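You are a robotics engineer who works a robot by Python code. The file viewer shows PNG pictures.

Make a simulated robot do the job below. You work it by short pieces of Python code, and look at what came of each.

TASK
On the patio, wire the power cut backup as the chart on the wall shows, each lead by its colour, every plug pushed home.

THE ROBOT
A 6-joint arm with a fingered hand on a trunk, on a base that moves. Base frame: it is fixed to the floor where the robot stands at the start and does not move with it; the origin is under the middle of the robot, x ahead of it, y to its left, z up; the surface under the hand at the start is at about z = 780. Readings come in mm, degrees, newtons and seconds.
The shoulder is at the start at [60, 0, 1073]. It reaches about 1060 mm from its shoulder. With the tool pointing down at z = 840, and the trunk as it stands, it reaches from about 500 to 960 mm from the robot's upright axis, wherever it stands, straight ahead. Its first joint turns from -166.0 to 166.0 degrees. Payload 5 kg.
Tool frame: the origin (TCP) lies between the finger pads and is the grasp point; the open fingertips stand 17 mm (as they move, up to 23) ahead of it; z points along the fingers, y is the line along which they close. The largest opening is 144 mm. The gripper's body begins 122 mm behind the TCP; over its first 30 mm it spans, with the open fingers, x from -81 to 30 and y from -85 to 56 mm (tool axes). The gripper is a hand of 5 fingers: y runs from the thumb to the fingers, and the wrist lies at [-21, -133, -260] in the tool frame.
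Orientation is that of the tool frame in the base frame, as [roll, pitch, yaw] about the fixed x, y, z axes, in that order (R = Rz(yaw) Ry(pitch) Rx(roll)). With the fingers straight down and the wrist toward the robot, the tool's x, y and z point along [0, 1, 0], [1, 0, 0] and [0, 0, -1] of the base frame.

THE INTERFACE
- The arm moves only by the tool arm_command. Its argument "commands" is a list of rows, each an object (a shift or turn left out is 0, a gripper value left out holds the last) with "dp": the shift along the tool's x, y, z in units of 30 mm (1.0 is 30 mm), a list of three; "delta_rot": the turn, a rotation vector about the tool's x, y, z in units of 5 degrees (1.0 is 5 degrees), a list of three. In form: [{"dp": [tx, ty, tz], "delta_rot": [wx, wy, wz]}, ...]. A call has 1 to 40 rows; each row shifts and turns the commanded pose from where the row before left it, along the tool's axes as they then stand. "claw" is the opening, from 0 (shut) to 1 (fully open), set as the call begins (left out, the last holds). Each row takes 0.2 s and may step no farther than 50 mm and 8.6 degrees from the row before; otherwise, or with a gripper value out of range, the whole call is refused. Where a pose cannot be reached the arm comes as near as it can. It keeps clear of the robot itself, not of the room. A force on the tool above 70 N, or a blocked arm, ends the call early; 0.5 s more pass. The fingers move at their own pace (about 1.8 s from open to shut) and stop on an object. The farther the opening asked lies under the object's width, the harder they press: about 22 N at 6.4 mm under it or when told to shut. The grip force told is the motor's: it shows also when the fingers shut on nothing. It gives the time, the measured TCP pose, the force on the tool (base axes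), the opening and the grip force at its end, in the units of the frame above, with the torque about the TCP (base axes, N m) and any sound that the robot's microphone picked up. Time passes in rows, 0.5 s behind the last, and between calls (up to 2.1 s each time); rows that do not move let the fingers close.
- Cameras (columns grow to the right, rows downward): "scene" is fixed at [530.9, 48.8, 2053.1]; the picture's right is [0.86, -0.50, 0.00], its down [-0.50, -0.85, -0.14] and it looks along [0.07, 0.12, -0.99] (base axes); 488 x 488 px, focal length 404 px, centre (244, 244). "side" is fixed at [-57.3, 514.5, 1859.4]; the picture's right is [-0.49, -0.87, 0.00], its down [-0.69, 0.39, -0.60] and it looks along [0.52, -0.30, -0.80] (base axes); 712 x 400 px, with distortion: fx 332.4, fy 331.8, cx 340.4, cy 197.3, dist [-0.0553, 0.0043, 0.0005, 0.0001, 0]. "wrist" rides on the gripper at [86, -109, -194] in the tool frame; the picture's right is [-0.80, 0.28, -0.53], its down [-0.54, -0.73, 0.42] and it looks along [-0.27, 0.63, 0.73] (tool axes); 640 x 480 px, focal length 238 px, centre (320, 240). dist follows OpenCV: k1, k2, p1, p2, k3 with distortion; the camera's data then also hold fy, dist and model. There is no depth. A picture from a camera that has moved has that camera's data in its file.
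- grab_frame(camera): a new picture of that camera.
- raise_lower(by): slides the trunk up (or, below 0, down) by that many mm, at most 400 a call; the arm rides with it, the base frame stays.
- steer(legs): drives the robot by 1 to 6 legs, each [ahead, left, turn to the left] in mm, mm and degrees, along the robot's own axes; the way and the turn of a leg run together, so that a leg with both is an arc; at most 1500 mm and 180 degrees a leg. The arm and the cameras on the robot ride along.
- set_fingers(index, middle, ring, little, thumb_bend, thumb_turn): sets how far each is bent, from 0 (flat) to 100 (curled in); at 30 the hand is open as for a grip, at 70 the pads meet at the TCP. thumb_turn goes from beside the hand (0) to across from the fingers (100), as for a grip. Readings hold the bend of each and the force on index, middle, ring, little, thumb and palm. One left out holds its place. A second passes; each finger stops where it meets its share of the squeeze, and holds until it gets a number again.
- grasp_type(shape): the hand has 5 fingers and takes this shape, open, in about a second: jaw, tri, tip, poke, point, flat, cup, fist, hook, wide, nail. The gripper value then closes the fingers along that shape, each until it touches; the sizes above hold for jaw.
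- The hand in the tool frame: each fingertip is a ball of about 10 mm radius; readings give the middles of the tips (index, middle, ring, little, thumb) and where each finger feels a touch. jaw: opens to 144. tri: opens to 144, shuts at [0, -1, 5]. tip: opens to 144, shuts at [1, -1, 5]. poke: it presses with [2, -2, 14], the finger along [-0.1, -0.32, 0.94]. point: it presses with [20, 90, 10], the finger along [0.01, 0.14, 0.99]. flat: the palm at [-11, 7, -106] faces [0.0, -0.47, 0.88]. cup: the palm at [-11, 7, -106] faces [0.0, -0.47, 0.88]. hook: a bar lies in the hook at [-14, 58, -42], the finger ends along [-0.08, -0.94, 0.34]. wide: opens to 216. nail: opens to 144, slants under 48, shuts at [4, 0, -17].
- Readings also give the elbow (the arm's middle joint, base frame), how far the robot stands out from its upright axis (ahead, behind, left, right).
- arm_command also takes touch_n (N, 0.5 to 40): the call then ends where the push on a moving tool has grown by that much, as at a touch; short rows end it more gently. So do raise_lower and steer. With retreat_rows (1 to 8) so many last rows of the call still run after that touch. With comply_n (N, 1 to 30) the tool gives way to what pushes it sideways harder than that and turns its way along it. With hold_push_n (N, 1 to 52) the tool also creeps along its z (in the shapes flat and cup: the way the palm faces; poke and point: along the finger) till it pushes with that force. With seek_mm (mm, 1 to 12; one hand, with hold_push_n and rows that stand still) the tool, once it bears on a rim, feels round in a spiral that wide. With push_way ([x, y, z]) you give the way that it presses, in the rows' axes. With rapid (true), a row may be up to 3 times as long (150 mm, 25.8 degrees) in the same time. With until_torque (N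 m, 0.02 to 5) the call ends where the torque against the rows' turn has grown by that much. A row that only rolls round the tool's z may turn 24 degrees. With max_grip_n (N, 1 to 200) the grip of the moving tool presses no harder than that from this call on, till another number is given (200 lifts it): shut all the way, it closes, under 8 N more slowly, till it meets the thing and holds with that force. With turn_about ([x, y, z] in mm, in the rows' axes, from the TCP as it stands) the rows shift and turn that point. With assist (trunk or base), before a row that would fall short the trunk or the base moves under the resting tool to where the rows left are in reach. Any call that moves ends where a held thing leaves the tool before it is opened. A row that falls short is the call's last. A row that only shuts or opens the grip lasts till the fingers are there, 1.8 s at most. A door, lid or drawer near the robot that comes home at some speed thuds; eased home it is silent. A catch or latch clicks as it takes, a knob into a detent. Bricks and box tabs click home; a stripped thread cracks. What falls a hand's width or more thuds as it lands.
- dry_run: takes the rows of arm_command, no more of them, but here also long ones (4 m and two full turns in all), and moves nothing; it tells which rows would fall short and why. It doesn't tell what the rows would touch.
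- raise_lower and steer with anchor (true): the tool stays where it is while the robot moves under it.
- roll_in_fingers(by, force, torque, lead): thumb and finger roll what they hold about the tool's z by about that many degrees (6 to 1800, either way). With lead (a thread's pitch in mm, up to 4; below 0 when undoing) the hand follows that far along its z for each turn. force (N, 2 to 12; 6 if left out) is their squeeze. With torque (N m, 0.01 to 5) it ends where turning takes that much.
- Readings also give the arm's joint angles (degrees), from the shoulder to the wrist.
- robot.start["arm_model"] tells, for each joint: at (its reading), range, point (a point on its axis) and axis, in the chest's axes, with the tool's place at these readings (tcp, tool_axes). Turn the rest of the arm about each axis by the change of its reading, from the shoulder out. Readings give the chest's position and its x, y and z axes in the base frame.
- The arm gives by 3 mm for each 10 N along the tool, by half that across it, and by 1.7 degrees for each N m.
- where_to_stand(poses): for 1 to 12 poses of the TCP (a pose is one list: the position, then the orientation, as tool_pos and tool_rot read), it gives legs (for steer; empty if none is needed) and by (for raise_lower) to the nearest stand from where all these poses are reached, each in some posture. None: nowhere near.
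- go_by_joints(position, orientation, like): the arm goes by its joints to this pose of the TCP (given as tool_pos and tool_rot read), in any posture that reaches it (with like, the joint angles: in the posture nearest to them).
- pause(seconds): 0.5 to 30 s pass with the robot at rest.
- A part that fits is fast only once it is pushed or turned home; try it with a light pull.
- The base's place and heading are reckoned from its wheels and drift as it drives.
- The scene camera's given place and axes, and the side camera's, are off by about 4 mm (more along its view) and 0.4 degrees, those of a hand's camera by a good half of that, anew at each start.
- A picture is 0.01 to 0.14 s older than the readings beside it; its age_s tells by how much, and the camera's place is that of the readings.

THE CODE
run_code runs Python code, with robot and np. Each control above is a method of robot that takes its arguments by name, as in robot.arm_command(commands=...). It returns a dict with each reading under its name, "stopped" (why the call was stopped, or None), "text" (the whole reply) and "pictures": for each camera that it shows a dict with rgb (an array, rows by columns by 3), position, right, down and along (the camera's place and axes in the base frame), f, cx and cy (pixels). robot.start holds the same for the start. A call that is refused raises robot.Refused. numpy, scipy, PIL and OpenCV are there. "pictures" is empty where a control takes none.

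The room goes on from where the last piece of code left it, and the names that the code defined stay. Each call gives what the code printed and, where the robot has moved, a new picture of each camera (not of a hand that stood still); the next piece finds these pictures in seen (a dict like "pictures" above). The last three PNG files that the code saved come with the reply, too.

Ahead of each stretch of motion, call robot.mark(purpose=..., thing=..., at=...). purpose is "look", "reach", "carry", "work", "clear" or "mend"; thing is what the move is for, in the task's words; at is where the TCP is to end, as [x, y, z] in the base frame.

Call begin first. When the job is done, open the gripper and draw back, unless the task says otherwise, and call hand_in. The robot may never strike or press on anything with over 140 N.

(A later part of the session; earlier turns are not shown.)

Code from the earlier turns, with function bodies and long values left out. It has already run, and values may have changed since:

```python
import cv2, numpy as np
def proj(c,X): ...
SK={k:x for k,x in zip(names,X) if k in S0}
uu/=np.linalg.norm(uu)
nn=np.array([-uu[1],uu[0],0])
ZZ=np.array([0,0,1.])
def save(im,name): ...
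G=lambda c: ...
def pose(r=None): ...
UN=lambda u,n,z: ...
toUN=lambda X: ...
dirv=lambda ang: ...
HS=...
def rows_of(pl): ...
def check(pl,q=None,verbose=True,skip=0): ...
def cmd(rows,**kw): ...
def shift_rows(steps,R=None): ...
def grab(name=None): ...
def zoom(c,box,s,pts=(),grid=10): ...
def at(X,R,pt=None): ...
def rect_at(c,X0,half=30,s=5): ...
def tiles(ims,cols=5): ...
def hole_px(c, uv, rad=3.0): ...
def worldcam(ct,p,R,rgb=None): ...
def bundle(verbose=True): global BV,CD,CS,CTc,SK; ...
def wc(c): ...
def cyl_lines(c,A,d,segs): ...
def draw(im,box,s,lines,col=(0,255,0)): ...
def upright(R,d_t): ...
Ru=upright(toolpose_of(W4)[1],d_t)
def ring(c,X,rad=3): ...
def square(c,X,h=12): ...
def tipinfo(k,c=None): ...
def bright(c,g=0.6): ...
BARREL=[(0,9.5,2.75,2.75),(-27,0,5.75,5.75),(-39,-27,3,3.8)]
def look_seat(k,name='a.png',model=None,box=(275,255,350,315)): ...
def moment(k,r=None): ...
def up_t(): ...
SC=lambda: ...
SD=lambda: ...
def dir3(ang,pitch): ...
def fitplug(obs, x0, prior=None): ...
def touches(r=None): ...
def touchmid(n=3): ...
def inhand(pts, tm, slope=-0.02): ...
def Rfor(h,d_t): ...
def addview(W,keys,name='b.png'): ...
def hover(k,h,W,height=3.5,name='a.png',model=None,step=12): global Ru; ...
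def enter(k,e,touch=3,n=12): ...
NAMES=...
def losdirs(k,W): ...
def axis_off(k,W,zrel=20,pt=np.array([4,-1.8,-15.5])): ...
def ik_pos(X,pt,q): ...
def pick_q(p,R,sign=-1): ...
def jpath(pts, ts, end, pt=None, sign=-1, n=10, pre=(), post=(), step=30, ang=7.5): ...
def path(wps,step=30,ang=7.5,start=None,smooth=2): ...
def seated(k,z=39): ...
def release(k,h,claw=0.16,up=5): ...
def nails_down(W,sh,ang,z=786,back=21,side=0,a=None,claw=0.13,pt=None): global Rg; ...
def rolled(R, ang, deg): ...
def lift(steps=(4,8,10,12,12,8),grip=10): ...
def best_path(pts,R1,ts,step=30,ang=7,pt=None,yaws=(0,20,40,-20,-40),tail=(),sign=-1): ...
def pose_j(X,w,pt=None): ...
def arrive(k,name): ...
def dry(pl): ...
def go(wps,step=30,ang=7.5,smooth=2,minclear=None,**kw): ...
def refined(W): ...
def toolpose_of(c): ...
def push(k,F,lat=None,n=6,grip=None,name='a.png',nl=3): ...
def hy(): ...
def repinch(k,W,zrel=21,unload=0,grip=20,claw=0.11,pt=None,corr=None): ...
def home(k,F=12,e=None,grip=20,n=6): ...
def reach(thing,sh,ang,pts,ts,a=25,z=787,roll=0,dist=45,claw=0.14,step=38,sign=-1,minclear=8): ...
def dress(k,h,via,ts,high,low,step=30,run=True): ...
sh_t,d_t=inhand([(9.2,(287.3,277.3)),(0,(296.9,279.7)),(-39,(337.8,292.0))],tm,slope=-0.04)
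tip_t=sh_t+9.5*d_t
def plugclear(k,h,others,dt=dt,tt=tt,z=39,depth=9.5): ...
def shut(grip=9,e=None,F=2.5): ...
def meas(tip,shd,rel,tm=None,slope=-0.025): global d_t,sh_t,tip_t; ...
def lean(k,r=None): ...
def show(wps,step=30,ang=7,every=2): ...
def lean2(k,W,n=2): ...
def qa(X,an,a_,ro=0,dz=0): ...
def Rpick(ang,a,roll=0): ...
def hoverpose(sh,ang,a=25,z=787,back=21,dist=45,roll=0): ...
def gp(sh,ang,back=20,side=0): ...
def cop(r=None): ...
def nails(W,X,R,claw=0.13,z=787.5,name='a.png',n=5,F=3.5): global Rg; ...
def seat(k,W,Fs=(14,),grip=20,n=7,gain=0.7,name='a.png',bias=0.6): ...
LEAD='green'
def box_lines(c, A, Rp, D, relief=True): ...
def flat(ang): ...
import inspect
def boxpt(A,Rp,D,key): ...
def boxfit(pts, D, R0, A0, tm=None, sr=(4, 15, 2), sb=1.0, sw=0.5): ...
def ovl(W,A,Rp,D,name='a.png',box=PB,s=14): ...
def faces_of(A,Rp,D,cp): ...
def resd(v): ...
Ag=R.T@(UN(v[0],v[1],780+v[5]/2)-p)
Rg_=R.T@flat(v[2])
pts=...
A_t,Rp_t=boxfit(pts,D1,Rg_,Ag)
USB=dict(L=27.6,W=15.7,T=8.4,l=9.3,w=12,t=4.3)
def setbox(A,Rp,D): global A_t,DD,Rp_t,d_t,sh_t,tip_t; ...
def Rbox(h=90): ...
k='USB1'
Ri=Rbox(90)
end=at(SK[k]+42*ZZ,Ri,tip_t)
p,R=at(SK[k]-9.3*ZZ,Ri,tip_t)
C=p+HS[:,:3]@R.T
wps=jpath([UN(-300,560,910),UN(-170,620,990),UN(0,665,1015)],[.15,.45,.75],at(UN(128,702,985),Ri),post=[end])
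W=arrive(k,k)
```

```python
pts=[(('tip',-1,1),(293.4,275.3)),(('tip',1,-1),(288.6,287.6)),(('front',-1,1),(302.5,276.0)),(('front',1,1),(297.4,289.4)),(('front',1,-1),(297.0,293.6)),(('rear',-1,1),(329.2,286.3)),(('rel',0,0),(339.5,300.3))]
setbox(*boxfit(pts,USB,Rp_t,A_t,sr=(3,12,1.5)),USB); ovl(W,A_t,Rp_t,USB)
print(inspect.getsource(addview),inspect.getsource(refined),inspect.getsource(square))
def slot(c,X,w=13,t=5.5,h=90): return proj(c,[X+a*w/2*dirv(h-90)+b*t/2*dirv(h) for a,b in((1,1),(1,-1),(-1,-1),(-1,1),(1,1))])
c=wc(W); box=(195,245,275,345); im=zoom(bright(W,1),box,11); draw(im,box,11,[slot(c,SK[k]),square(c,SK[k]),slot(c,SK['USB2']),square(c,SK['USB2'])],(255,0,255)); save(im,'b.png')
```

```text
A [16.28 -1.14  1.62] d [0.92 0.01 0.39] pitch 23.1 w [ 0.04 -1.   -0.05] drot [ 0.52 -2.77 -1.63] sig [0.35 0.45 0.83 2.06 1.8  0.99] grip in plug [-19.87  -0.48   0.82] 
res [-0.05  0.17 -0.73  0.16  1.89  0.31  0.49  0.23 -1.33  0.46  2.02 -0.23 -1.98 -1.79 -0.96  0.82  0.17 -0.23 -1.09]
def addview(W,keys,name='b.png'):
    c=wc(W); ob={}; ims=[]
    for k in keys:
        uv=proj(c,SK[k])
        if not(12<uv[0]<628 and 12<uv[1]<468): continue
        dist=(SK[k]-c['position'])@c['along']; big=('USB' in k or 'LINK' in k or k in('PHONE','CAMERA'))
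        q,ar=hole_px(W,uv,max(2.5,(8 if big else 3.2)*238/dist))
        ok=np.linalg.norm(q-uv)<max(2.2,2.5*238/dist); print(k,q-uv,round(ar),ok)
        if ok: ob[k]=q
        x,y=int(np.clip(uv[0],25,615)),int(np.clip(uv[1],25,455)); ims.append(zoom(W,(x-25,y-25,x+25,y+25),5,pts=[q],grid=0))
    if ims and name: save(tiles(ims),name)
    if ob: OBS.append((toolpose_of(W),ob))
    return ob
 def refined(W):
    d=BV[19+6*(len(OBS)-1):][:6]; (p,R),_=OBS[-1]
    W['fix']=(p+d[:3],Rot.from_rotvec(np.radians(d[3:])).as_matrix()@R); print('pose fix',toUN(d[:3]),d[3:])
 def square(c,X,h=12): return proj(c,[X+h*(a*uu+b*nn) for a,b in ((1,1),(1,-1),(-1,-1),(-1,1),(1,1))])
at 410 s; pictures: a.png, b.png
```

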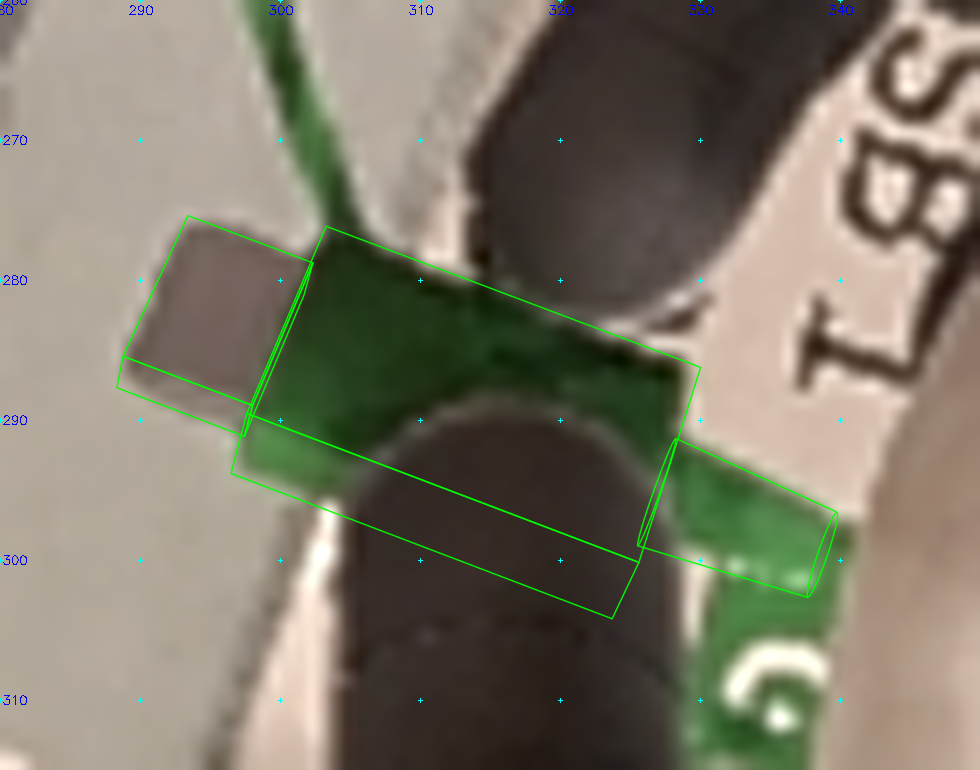

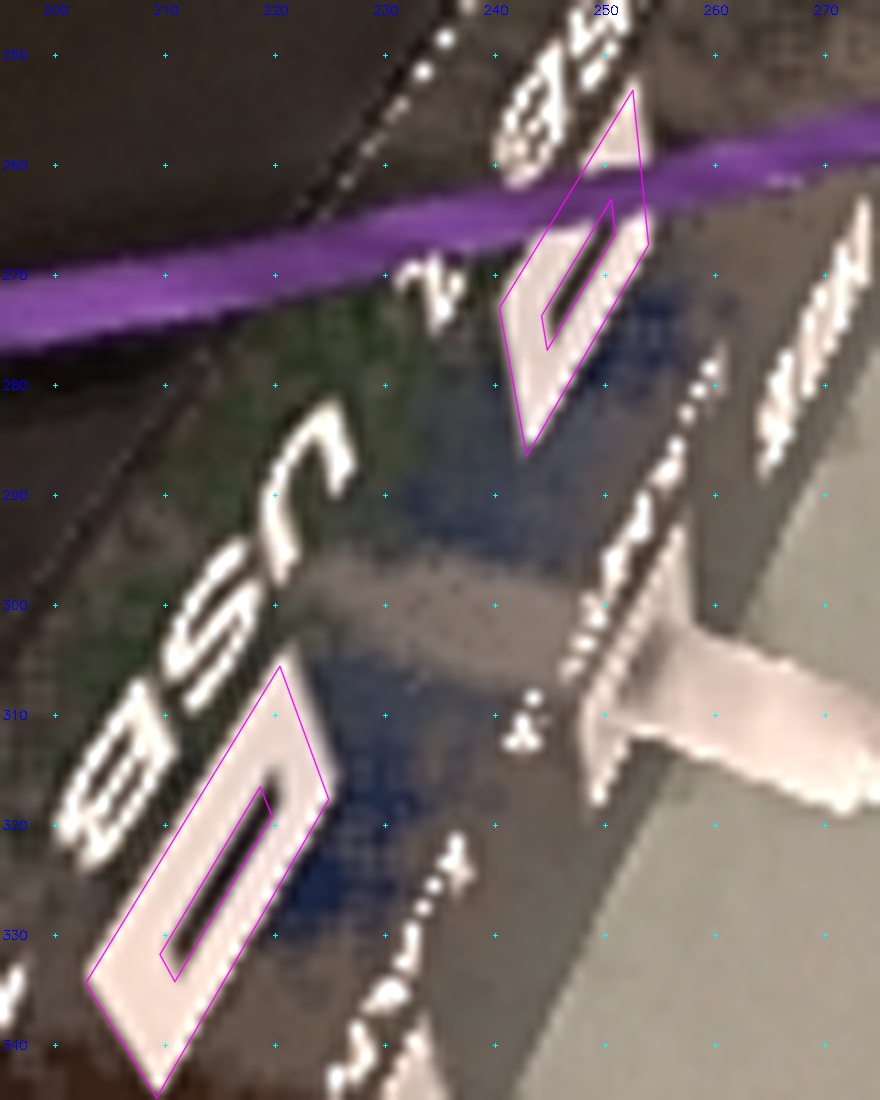

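```python
def hoverb(k,W,height=3.5,name='a.png',h=90,e=None):
    global Ru
    Ru=Rbox(h); pl=path([at(SK[k]+height*ZZ+(0 if e is None else e),Ru,tip_t)],step=12,ang=4,start=toolpose_of(W)); ok,q,cl,j=check(pl); assert ok and j<25
    cmd(rows_of(pl)); return lookb(k,name,h)
def lookb(k,name='a.png',h=90,W=None,box=(272,258,345,310),s=16):
    W=grab() if W is None else W; p,R=toolpose_of(W); c=wc(W); print('tip-hole',toUN(p+R@tip_t-SK[k]),toUN(R@d_t),toUN(R@Rp_t[:,1]))
    im=zoom(bright(W,.8),box,s); save(im.copy(),'b.png')
    draw(im,box,s,box_lines(CTc,A_t,Rp_t,DD)); draw(im,box,s,[slot(c,SK[k],DD['w']+1,DD['t']+1,h),square(c,SK[k])],(255,0,255)); save(im,name); return W
Wh=hoverb(k,W)
```

```text
rows 6 ik True margin 37 jump 2 |j6|min 76 clear (10.2, 9) end [  9.  37. 110. -65. -77. -20.]
t 411.3 unz [136.02 709.3  884.5 ] rot [-177.9, 66.7, -153.1] F(unz) [-1.02 -0.13  0.9 ] T [0.03, 0.04, 0.03] gap 8.0 grip 5.1 ff [5.2, 0.1, 0.0, 0.0, 5.0, 0.0] stop None ['touch: [[-1.1, 6.5, -6.9], -, -, -, [-2.4, -8.7, -6.8]]', "joints allow a turn about the tool's z of: [240.0, -90.0]"]
tip-hole [ 3.2  -0.06  1.79] [ 0.   -0.01 -1.  ] [ 1. -0.  0.]
at 411 s; pictures: scene, wrist, side, b.png, a.png
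```

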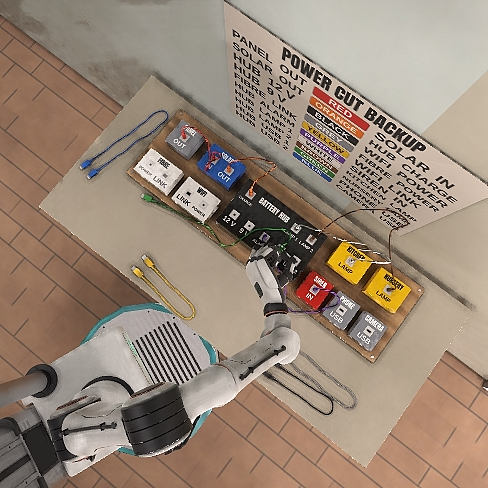

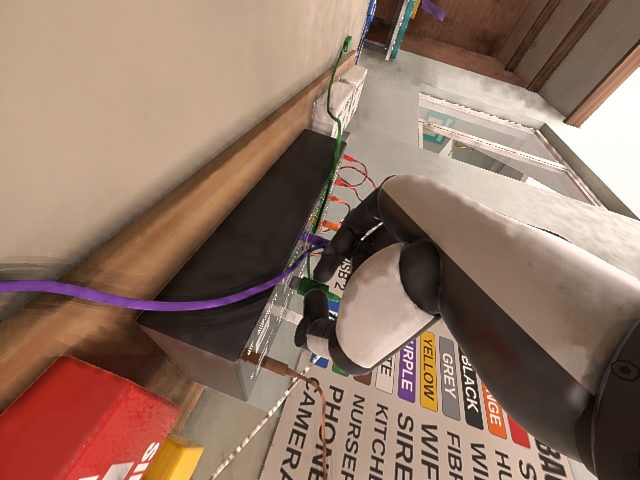

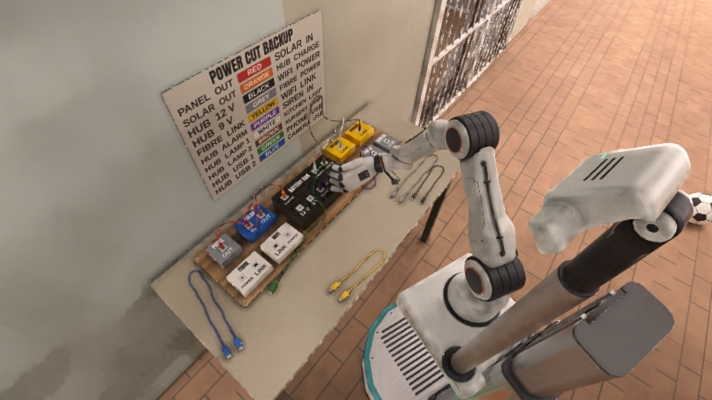

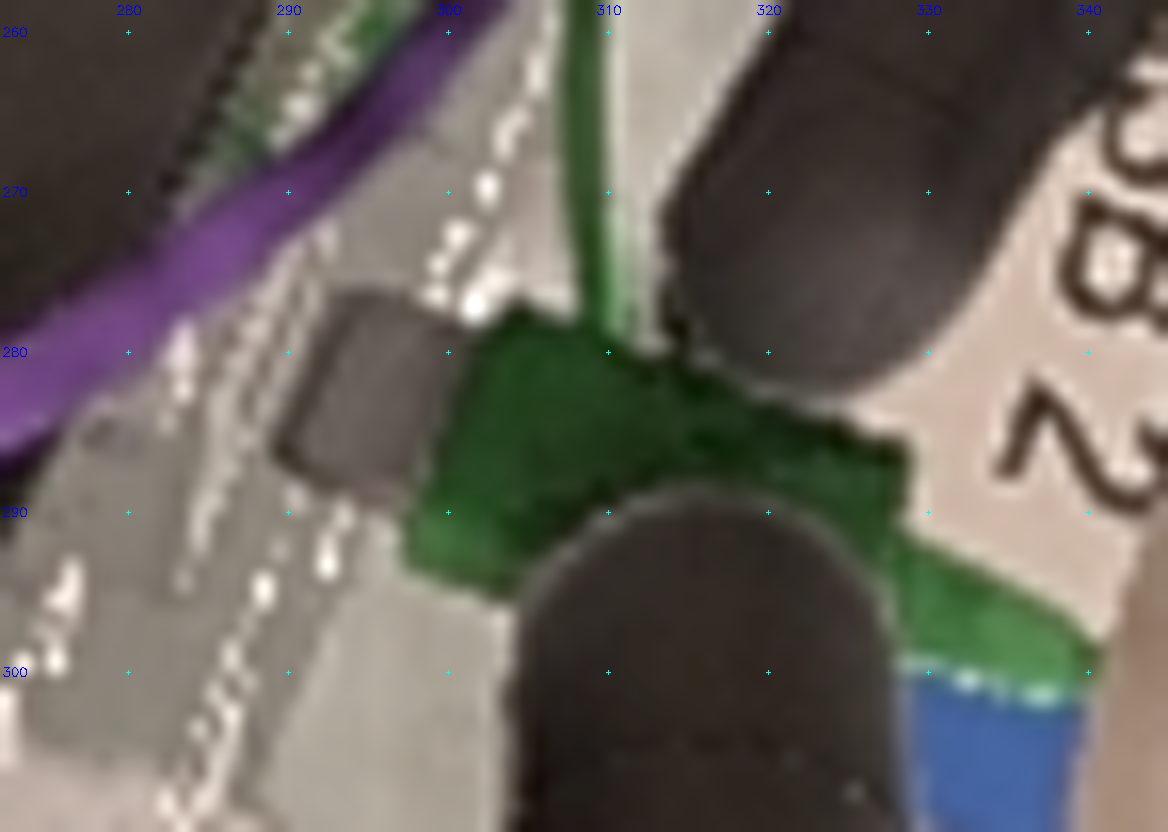

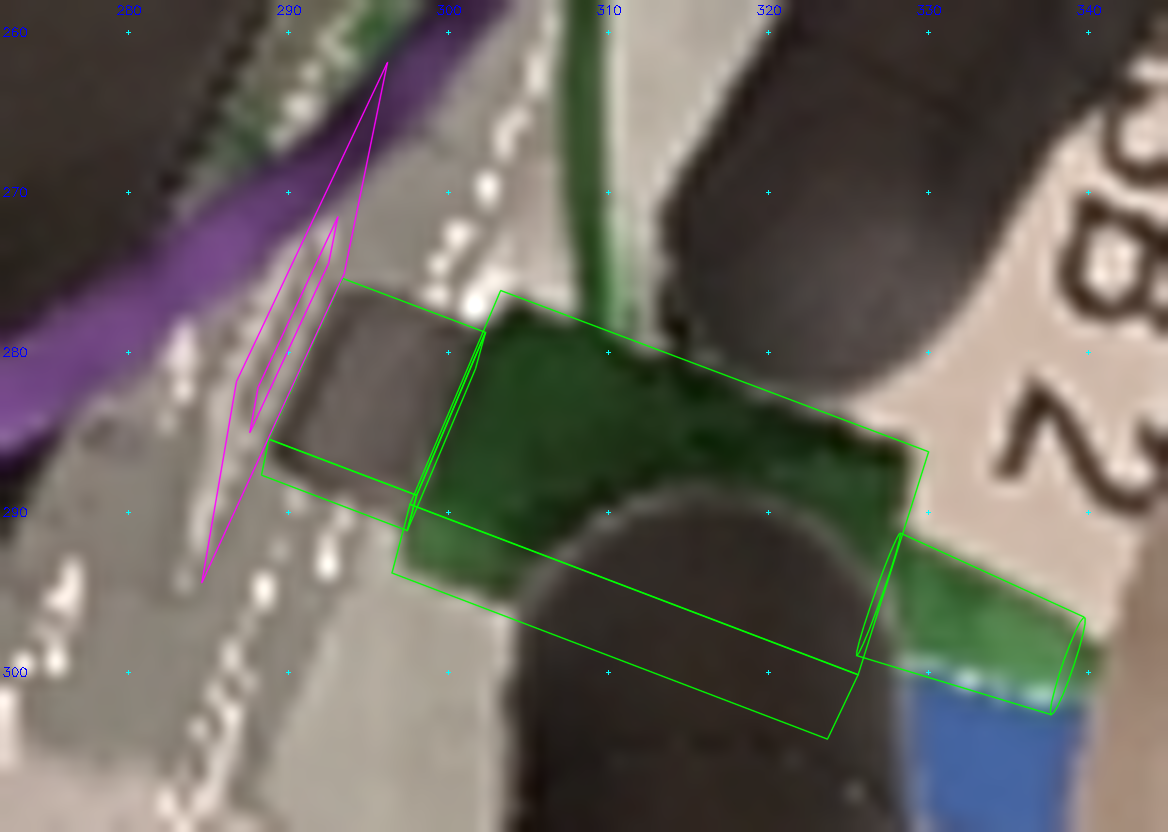

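```python
W2=grab(); print(W2['position']-Wh['position'],W2.get('age_s'),Wh.get('age_s'))
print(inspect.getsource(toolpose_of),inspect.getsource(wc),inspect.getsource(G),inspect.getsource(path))
acc=np.mean([G('wrist')['rgb'].astype(float) for i in range(6)],0)
W2['rgb']=acc.astype(np.uint8)
box=(276,262,306,300); s=26
im=zoom(W2,box,s); im=np.clip((im.astype(float)-90)*2.2,0,255).astype(np.uint8); c=wc(W2); im2=im.copy(); draw(im2,box,s,[slot(c,SK[k],13,5.3),square(c,SK[k])],(255,0,255)); save(np.hstack([im,im2]),'a.png')
p,R=toolpose_of(W2); print(toUN(p+R@tip_t-SK[k]))
print(toUN(end[0]),toUN(toolpose_of(W)[0]))
```

```text
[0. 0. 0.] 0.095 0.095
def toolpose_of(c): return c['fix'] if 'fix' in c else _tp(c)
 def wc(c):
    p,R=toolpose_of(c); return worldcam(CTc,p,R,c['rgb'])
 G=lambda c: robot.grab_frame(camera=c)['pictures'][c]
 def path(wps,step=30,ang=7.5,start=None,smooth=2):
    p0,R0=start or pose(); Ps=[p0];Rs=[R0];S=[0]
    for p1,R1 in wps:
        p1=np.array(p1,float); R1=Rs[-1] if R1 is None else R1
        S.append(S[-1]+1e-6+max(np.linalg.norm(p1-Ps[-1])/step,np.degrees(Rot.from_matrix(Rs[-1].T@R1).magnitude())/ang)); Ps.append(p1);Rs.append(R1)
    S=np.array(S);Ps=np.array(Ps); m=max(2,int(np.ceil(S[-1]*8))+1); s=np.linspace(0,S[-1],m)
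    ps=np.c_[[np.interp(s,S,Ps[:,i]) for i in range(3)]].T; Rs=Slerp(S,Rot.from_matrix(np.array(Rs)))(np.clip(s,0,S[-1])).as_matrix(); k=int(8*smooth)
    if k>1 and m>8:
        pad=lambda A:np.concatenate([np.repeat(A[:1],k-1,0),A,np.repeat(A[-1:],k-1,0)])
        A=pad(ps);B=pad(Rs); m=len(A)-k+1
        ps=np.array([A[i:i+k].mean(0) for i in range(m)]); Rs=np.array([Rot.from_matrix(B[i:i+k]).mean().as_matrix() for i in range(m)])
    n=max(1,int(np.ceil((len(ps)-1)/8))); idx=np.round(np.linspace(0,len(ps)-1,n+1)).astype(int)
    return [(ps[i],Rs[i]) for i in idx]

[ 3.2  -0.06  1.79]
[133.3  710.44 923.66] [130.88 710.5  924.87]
at 411 s; pictures: a.png
```

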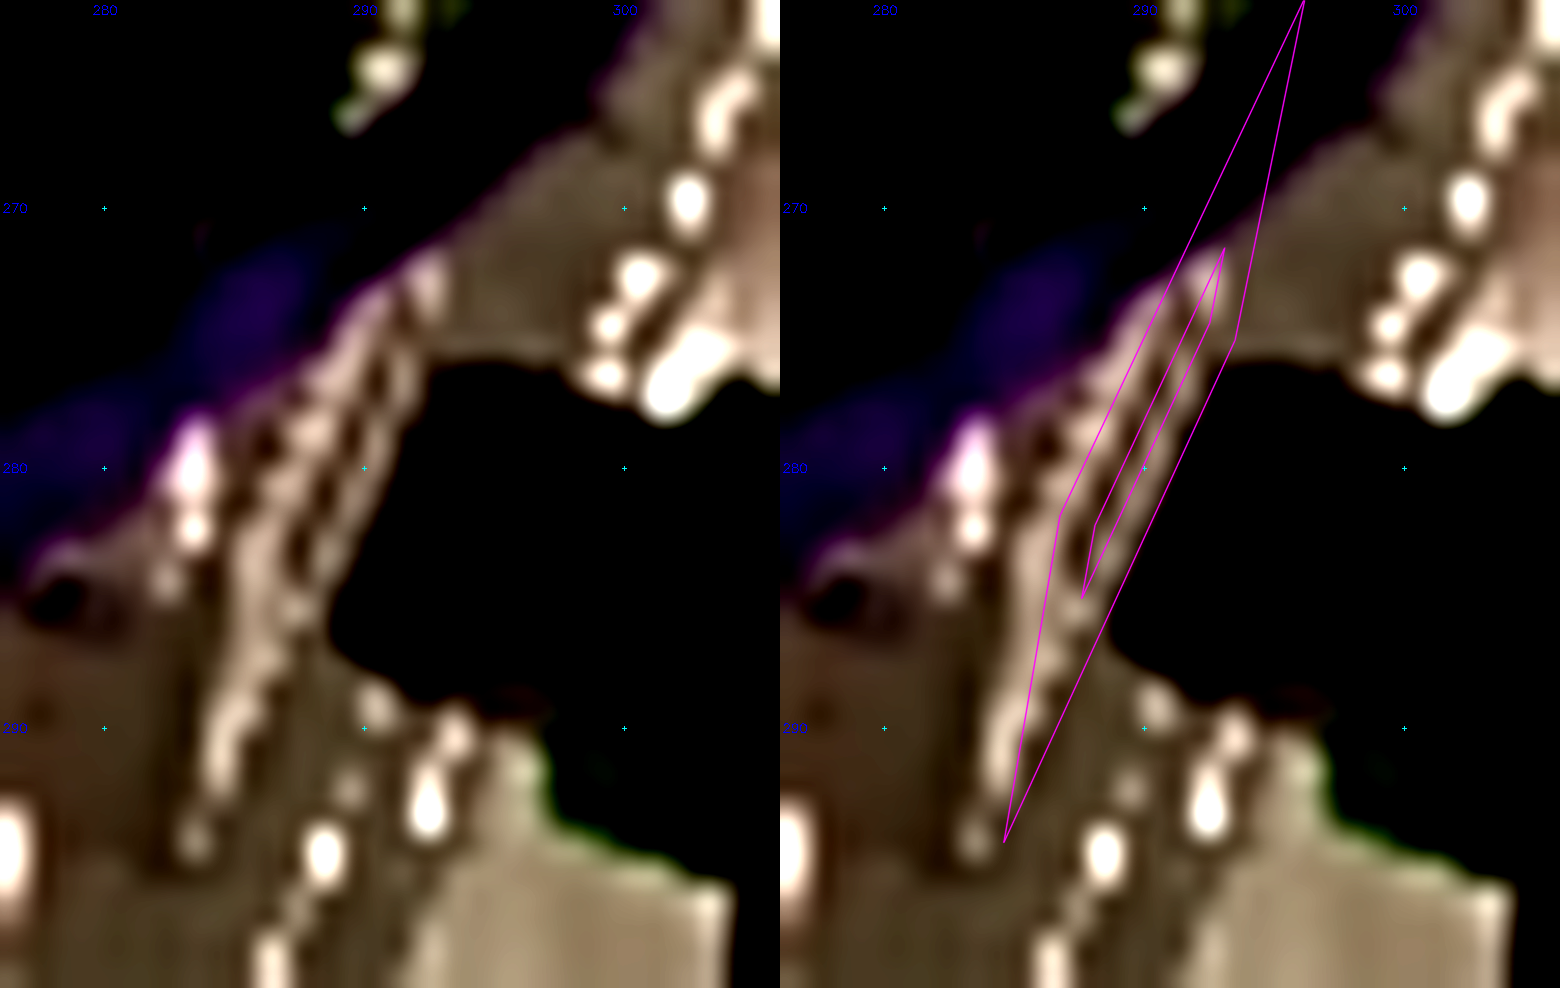

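```python
def enterb(k,e,touch=3.2,n=12,dz=0.6):
    robot.mark(purpose='work',thing=f'{LEAD} plug into {NAMES[k]}',at=(pose()[0]-12*ZZ).round().tolist())
    r=cmd(shift_rows([e/2-dz*ZZ]*2+[-1.0*ZZ]*n),touch_n=touch); return lookb(k)
W=enterb(k,UN(-2.6,0,0))
```

```text
t 413.4 unz [132.19 708.35 880.6 ] rot [-177.9, 66.6, -153.1] F(unz) [-0.11 -0.82  0.4 ] T [0.03, 0.01, 0.02] gap 6.1 grip 10.4 ff [10.4, 0.0, 0.0, 0.0, 10.0, 0.0] stop stopped in row 8: the force on the tool changed by as much as was asked; the commanded pose now lies on the row's line, as far along as the tool got ['touch: [[-1.6, 5.9, -7.3], -, -, -, [-3.2, -10.2, -5.9]]', "joints allow a turn about the tool's z of: [240.0, -90.0]", "stopped in row 8: the force on the tool changed by as much as was asked; the commanded pose now lies on the row's line, as far along as the tool got"]
tip-hole [-0.21 -1.41 -1.73] [ 0.   -0.01 -1.  ] [ 1. -0.  0.]
at 413 s; pictures: scene, wrist, side, b.png, a.png
```

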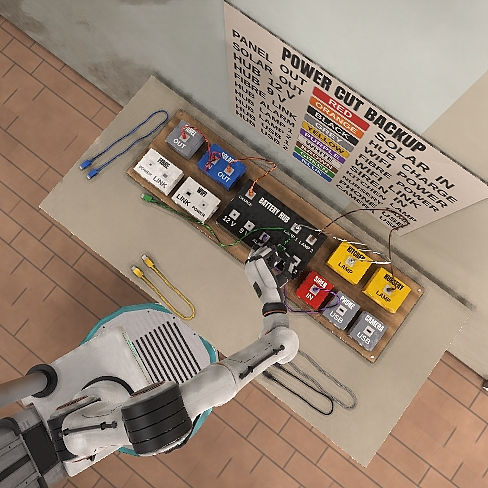

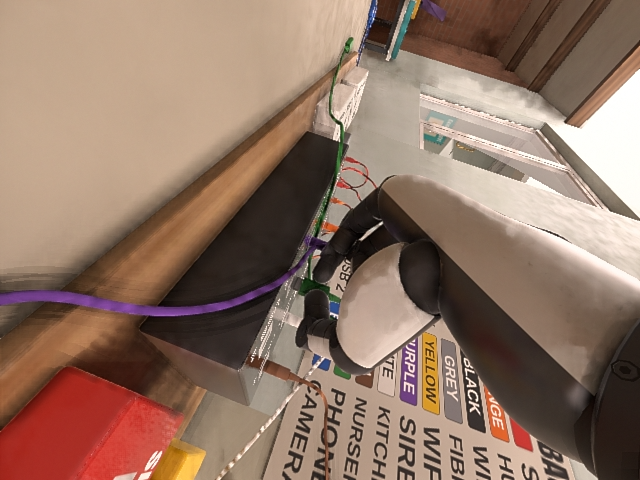

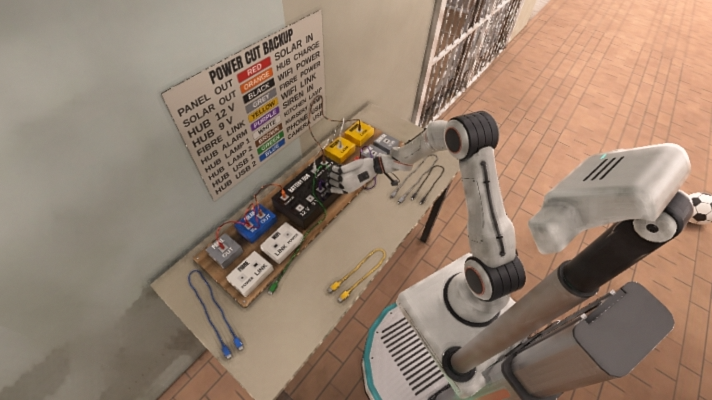

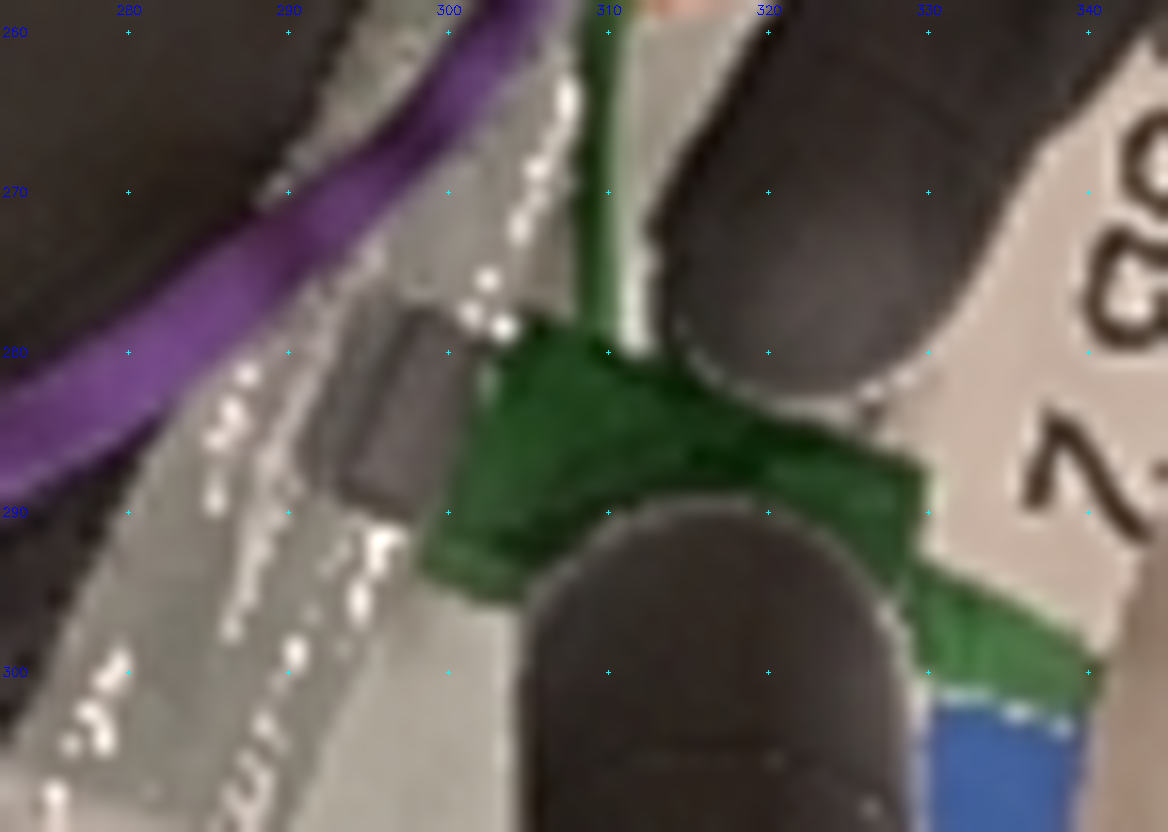

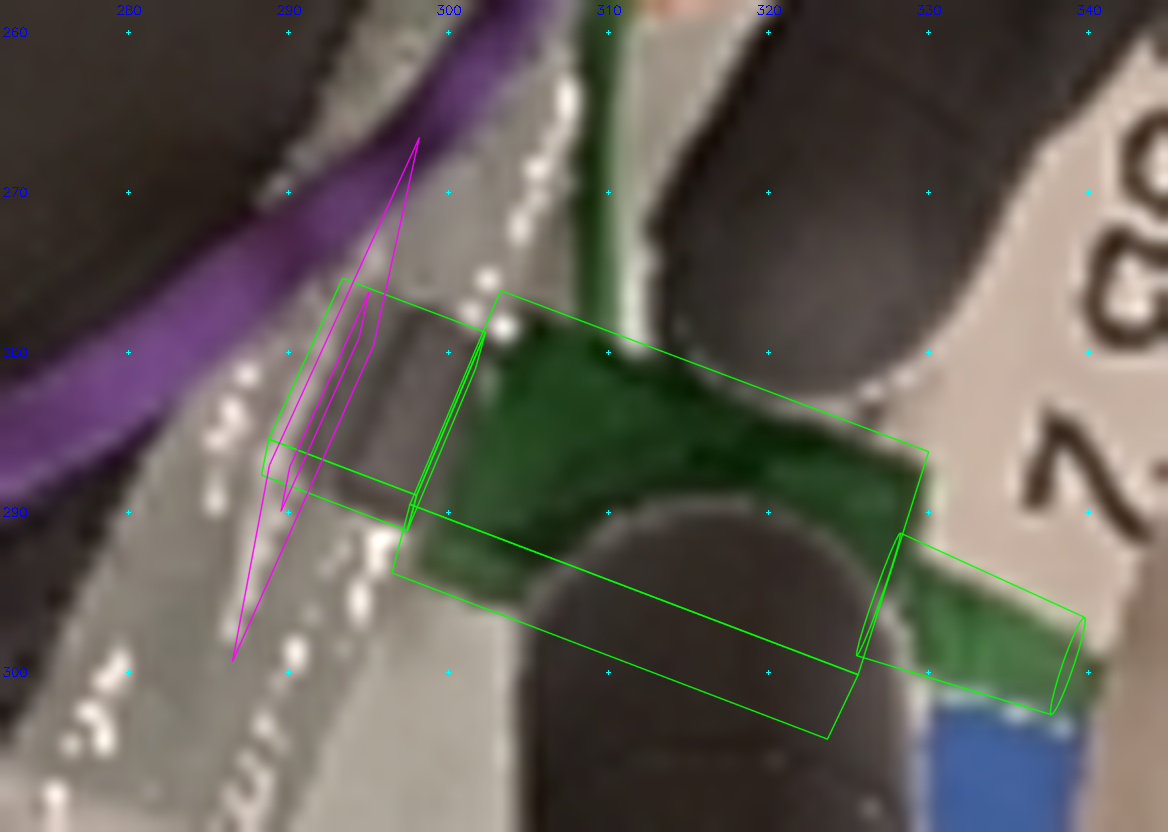

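```python
W['rgb']=np.mean([G('wrist')['rgb'].astype(float) for i in range(6)],0).astype(np.uint8)
pts=[(('tip',-1,1),(294.7,276.3)),(('tip',1,-1),(290.0,288.0)),(('front',-1,1),(304,277.3)),(('front',1,1),(298.8,290.5)),(('front',1,-1),(298.0,294.3)),(('rear',-1,1),(329.9,287.3)),(('rel',0,0),(339.8,301.5))]
USB=dict(L=27.0,W=15.5,T=8.2,l=9.2,w=12,t=4.3)
A_old=(A_t,Rp_t)
setbox(*boxfit(pts,USB,Rp_t,A_t,sr=(3,8,1.5)),USB); lookb(k,W=W,box=(278,264,318,304),s=24)
p,R=toolpose_of(W); print('pinch',toUN(p+R@touchmid(1)-SK[k]))
```

```text
A [15.03 -1.67  0.91] d [0.92 0.03 0.38] pitch 22.6 w [ 0.05 -1.   -0.04] drot [ 0.01 -0.47 -0.78] sig [0.35 0.44 0.81 2.08 1.79 0.99] grip in plug [-18.99  -0.06   0.23] 
res [ 0.31 -0.31 -1.06  1.1   1.4  -0.27  0.04 -0.31 -0.98  0.57  1.85  0.52 -1.47 -1.41 -0.11  0.23  0.   -0.06 -0.52]
tip-hole [ 0.19 -1.61 -0.19] [-0.01 -0.02 -1.  ] [ 1.   -0.   -0.01]
pinch [ 0.5  -1.4  27.99]
at 413 s; pictures: b.png, a.png
```

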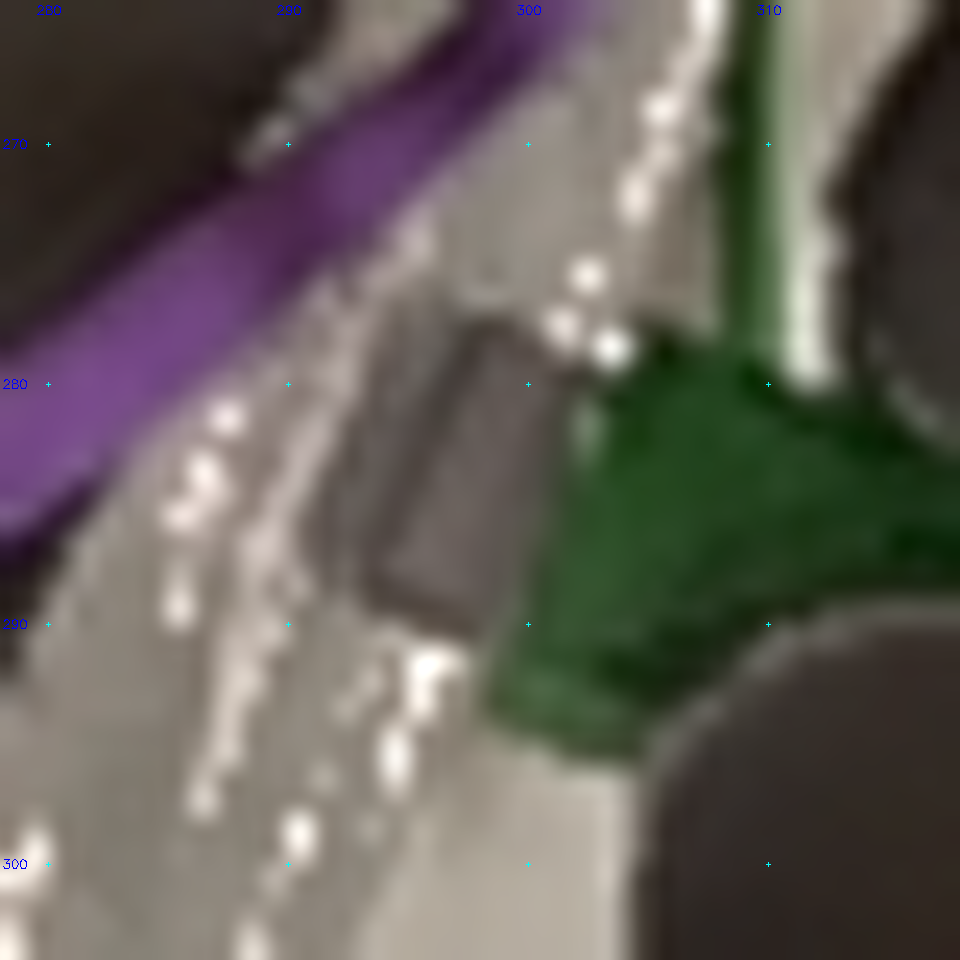

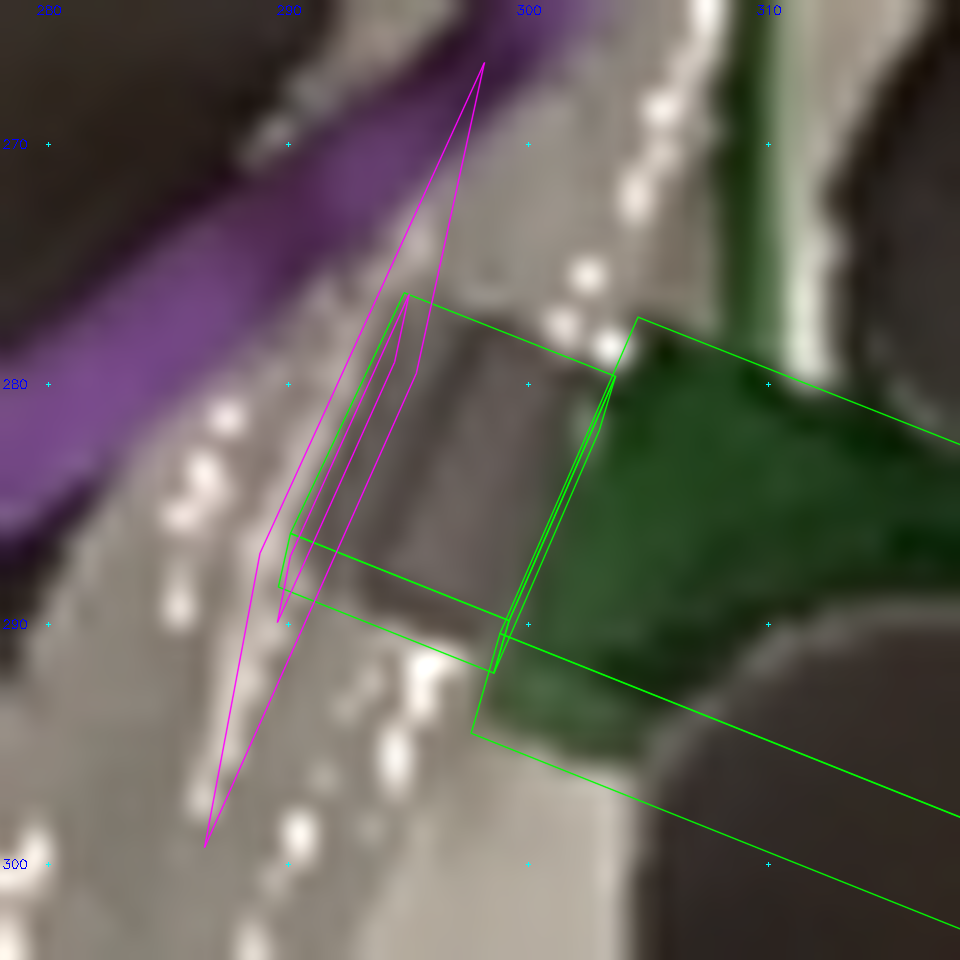

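```python
e=UN(-0.1,1.7,0)
r=cmd(shift_rows([0.9*ZZ+e*0.3,e*0.7,-0.7*ZZ]+[-1.0*ZZ]*11),touch_n=3.2); W=lookb(k)
```

```text
t 415.9 unz [132.24 710.37 878.1 ] rot [-177.9, 66.6, -153.1] F(unz) [ 1.56  0.13 -0.1 ] T [0.03, 0.04, 0.02] gap 5.8 grip 11.3 ff [11.2, 0.0, 0.0, 0.0, 11.1, 0.1] stop stopped in row 10: the force on the tool changed by as much as was asked; the commanded pose now lies on the row's line, as far along as the tool got ['touch: [[-1.6, 5.2, -6.3], -, -, -, [-2.1, -10.3, -6.1]]', "joints allow a turn about the tool's z of: [240.0, -90.0]", "stopped in row 10: the force on the tool changed by as much as was asked; the commanded pose now lies on the row's line, as far along as the tool got"]
tip-hole [-0.6   0.37 -2.3 ] [-0.01 -0.02 -1.  ] [ 1.   -0.   -0.01]
at 416 s; pictures: scene, wrist, side, b.png, a.png
```

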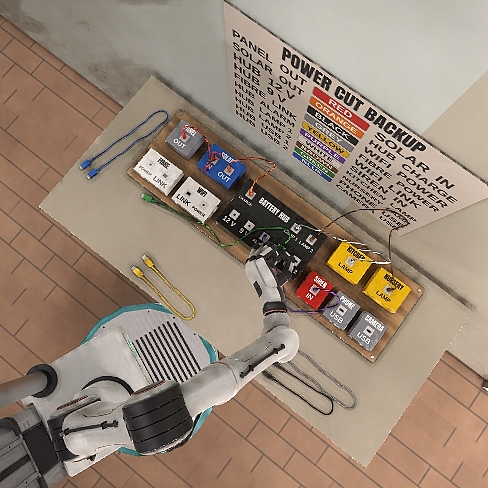

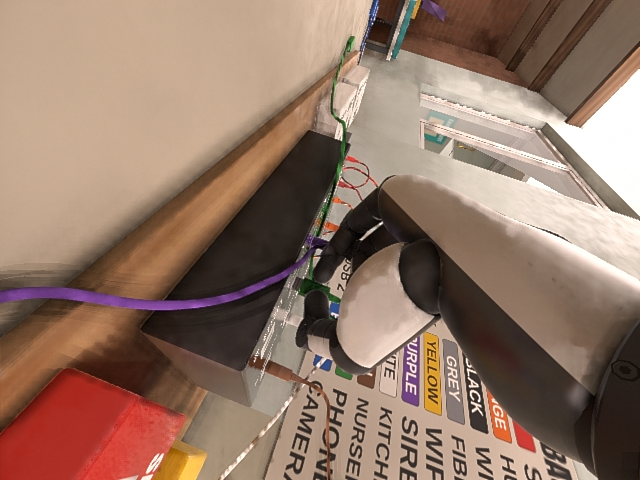

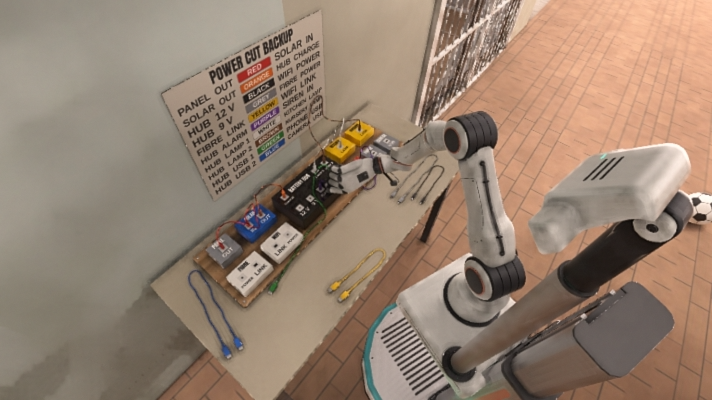

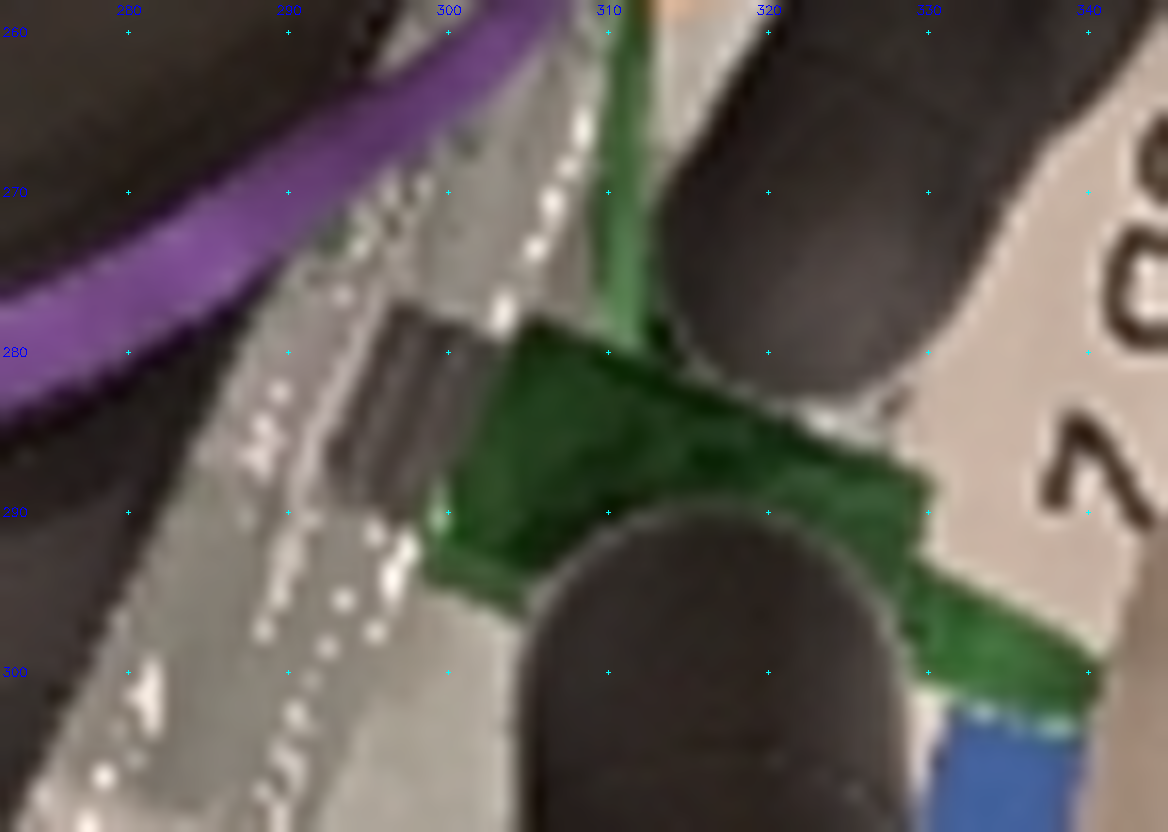

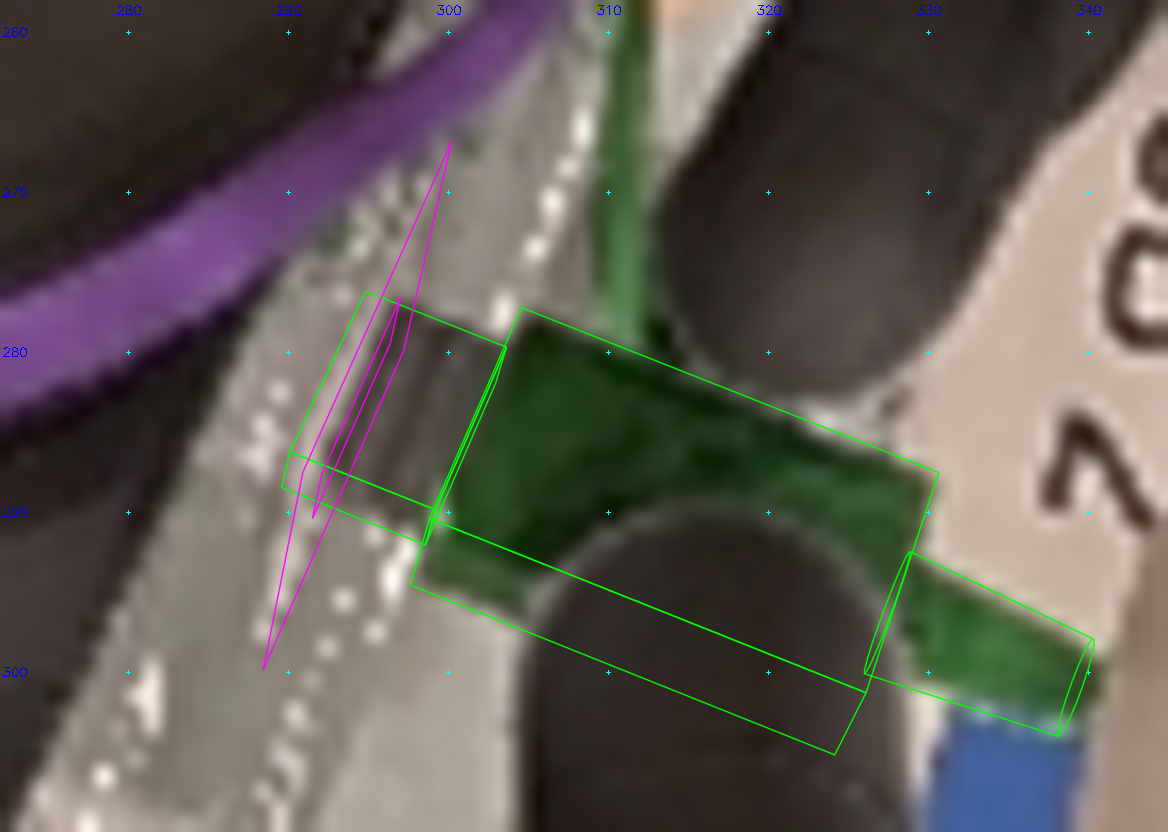

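```python
def look_seat(k,name='a.png',model=None,box=(275,255,350,315)):
    W=grab(); c=wc(W); im=zoom(bright(W),box,14); draw(im,box,14,[square(c,SK[k])],(255,0,255))
    if 'USB' in k or 'LINK' in k or k in ('PHONE','CAMERA'):
        draw(im,box,14,box_lines(c,SK[k],np.c_[-ZZ,uu,-nn],dict(DD,l=0.01),relief=False))
    else: draw(im,box,14,cyl_lines(c,SK[k],-ZZ,BARREL[1:2]))
    save(im,name); return W
L=lean2(k,W,1); print(L)
W=push(k,7,UN(0.3,0,0),n=4,nl=2,grip=14); print(lean2(k,W,1))
```

```text
[ 0.11  0.77 25.22]
t 417.2 unz [133.56 710.17 875.7 ] rot [-177.9, 66.7, -153.1] F(unz) [-0.78 -0.34  5.  ] T [0.02, 0.06, 0.0] gap 5.7 grip 13.7 ff [14.5, 0.0, 0.0, 0.1, 13.4, 0.0] stop None ['mean force: [-0.63, 0.78, 3.58]', 'touch: [[-2.1, 6.2, -7.5], -, -, -, [-4.1, -10.0, -6.3]]', "joints allow a turn about the tool's z of: [240.0, -90.0]"]
tip [ 0.25  0.99 -4.89] F along h,y [-0.29  0.8 ] mean [-0.24  0.97] 
[ 0.29  1.14 24.05]
at 417 s; pictures: scene, wrist, side, a.png
```

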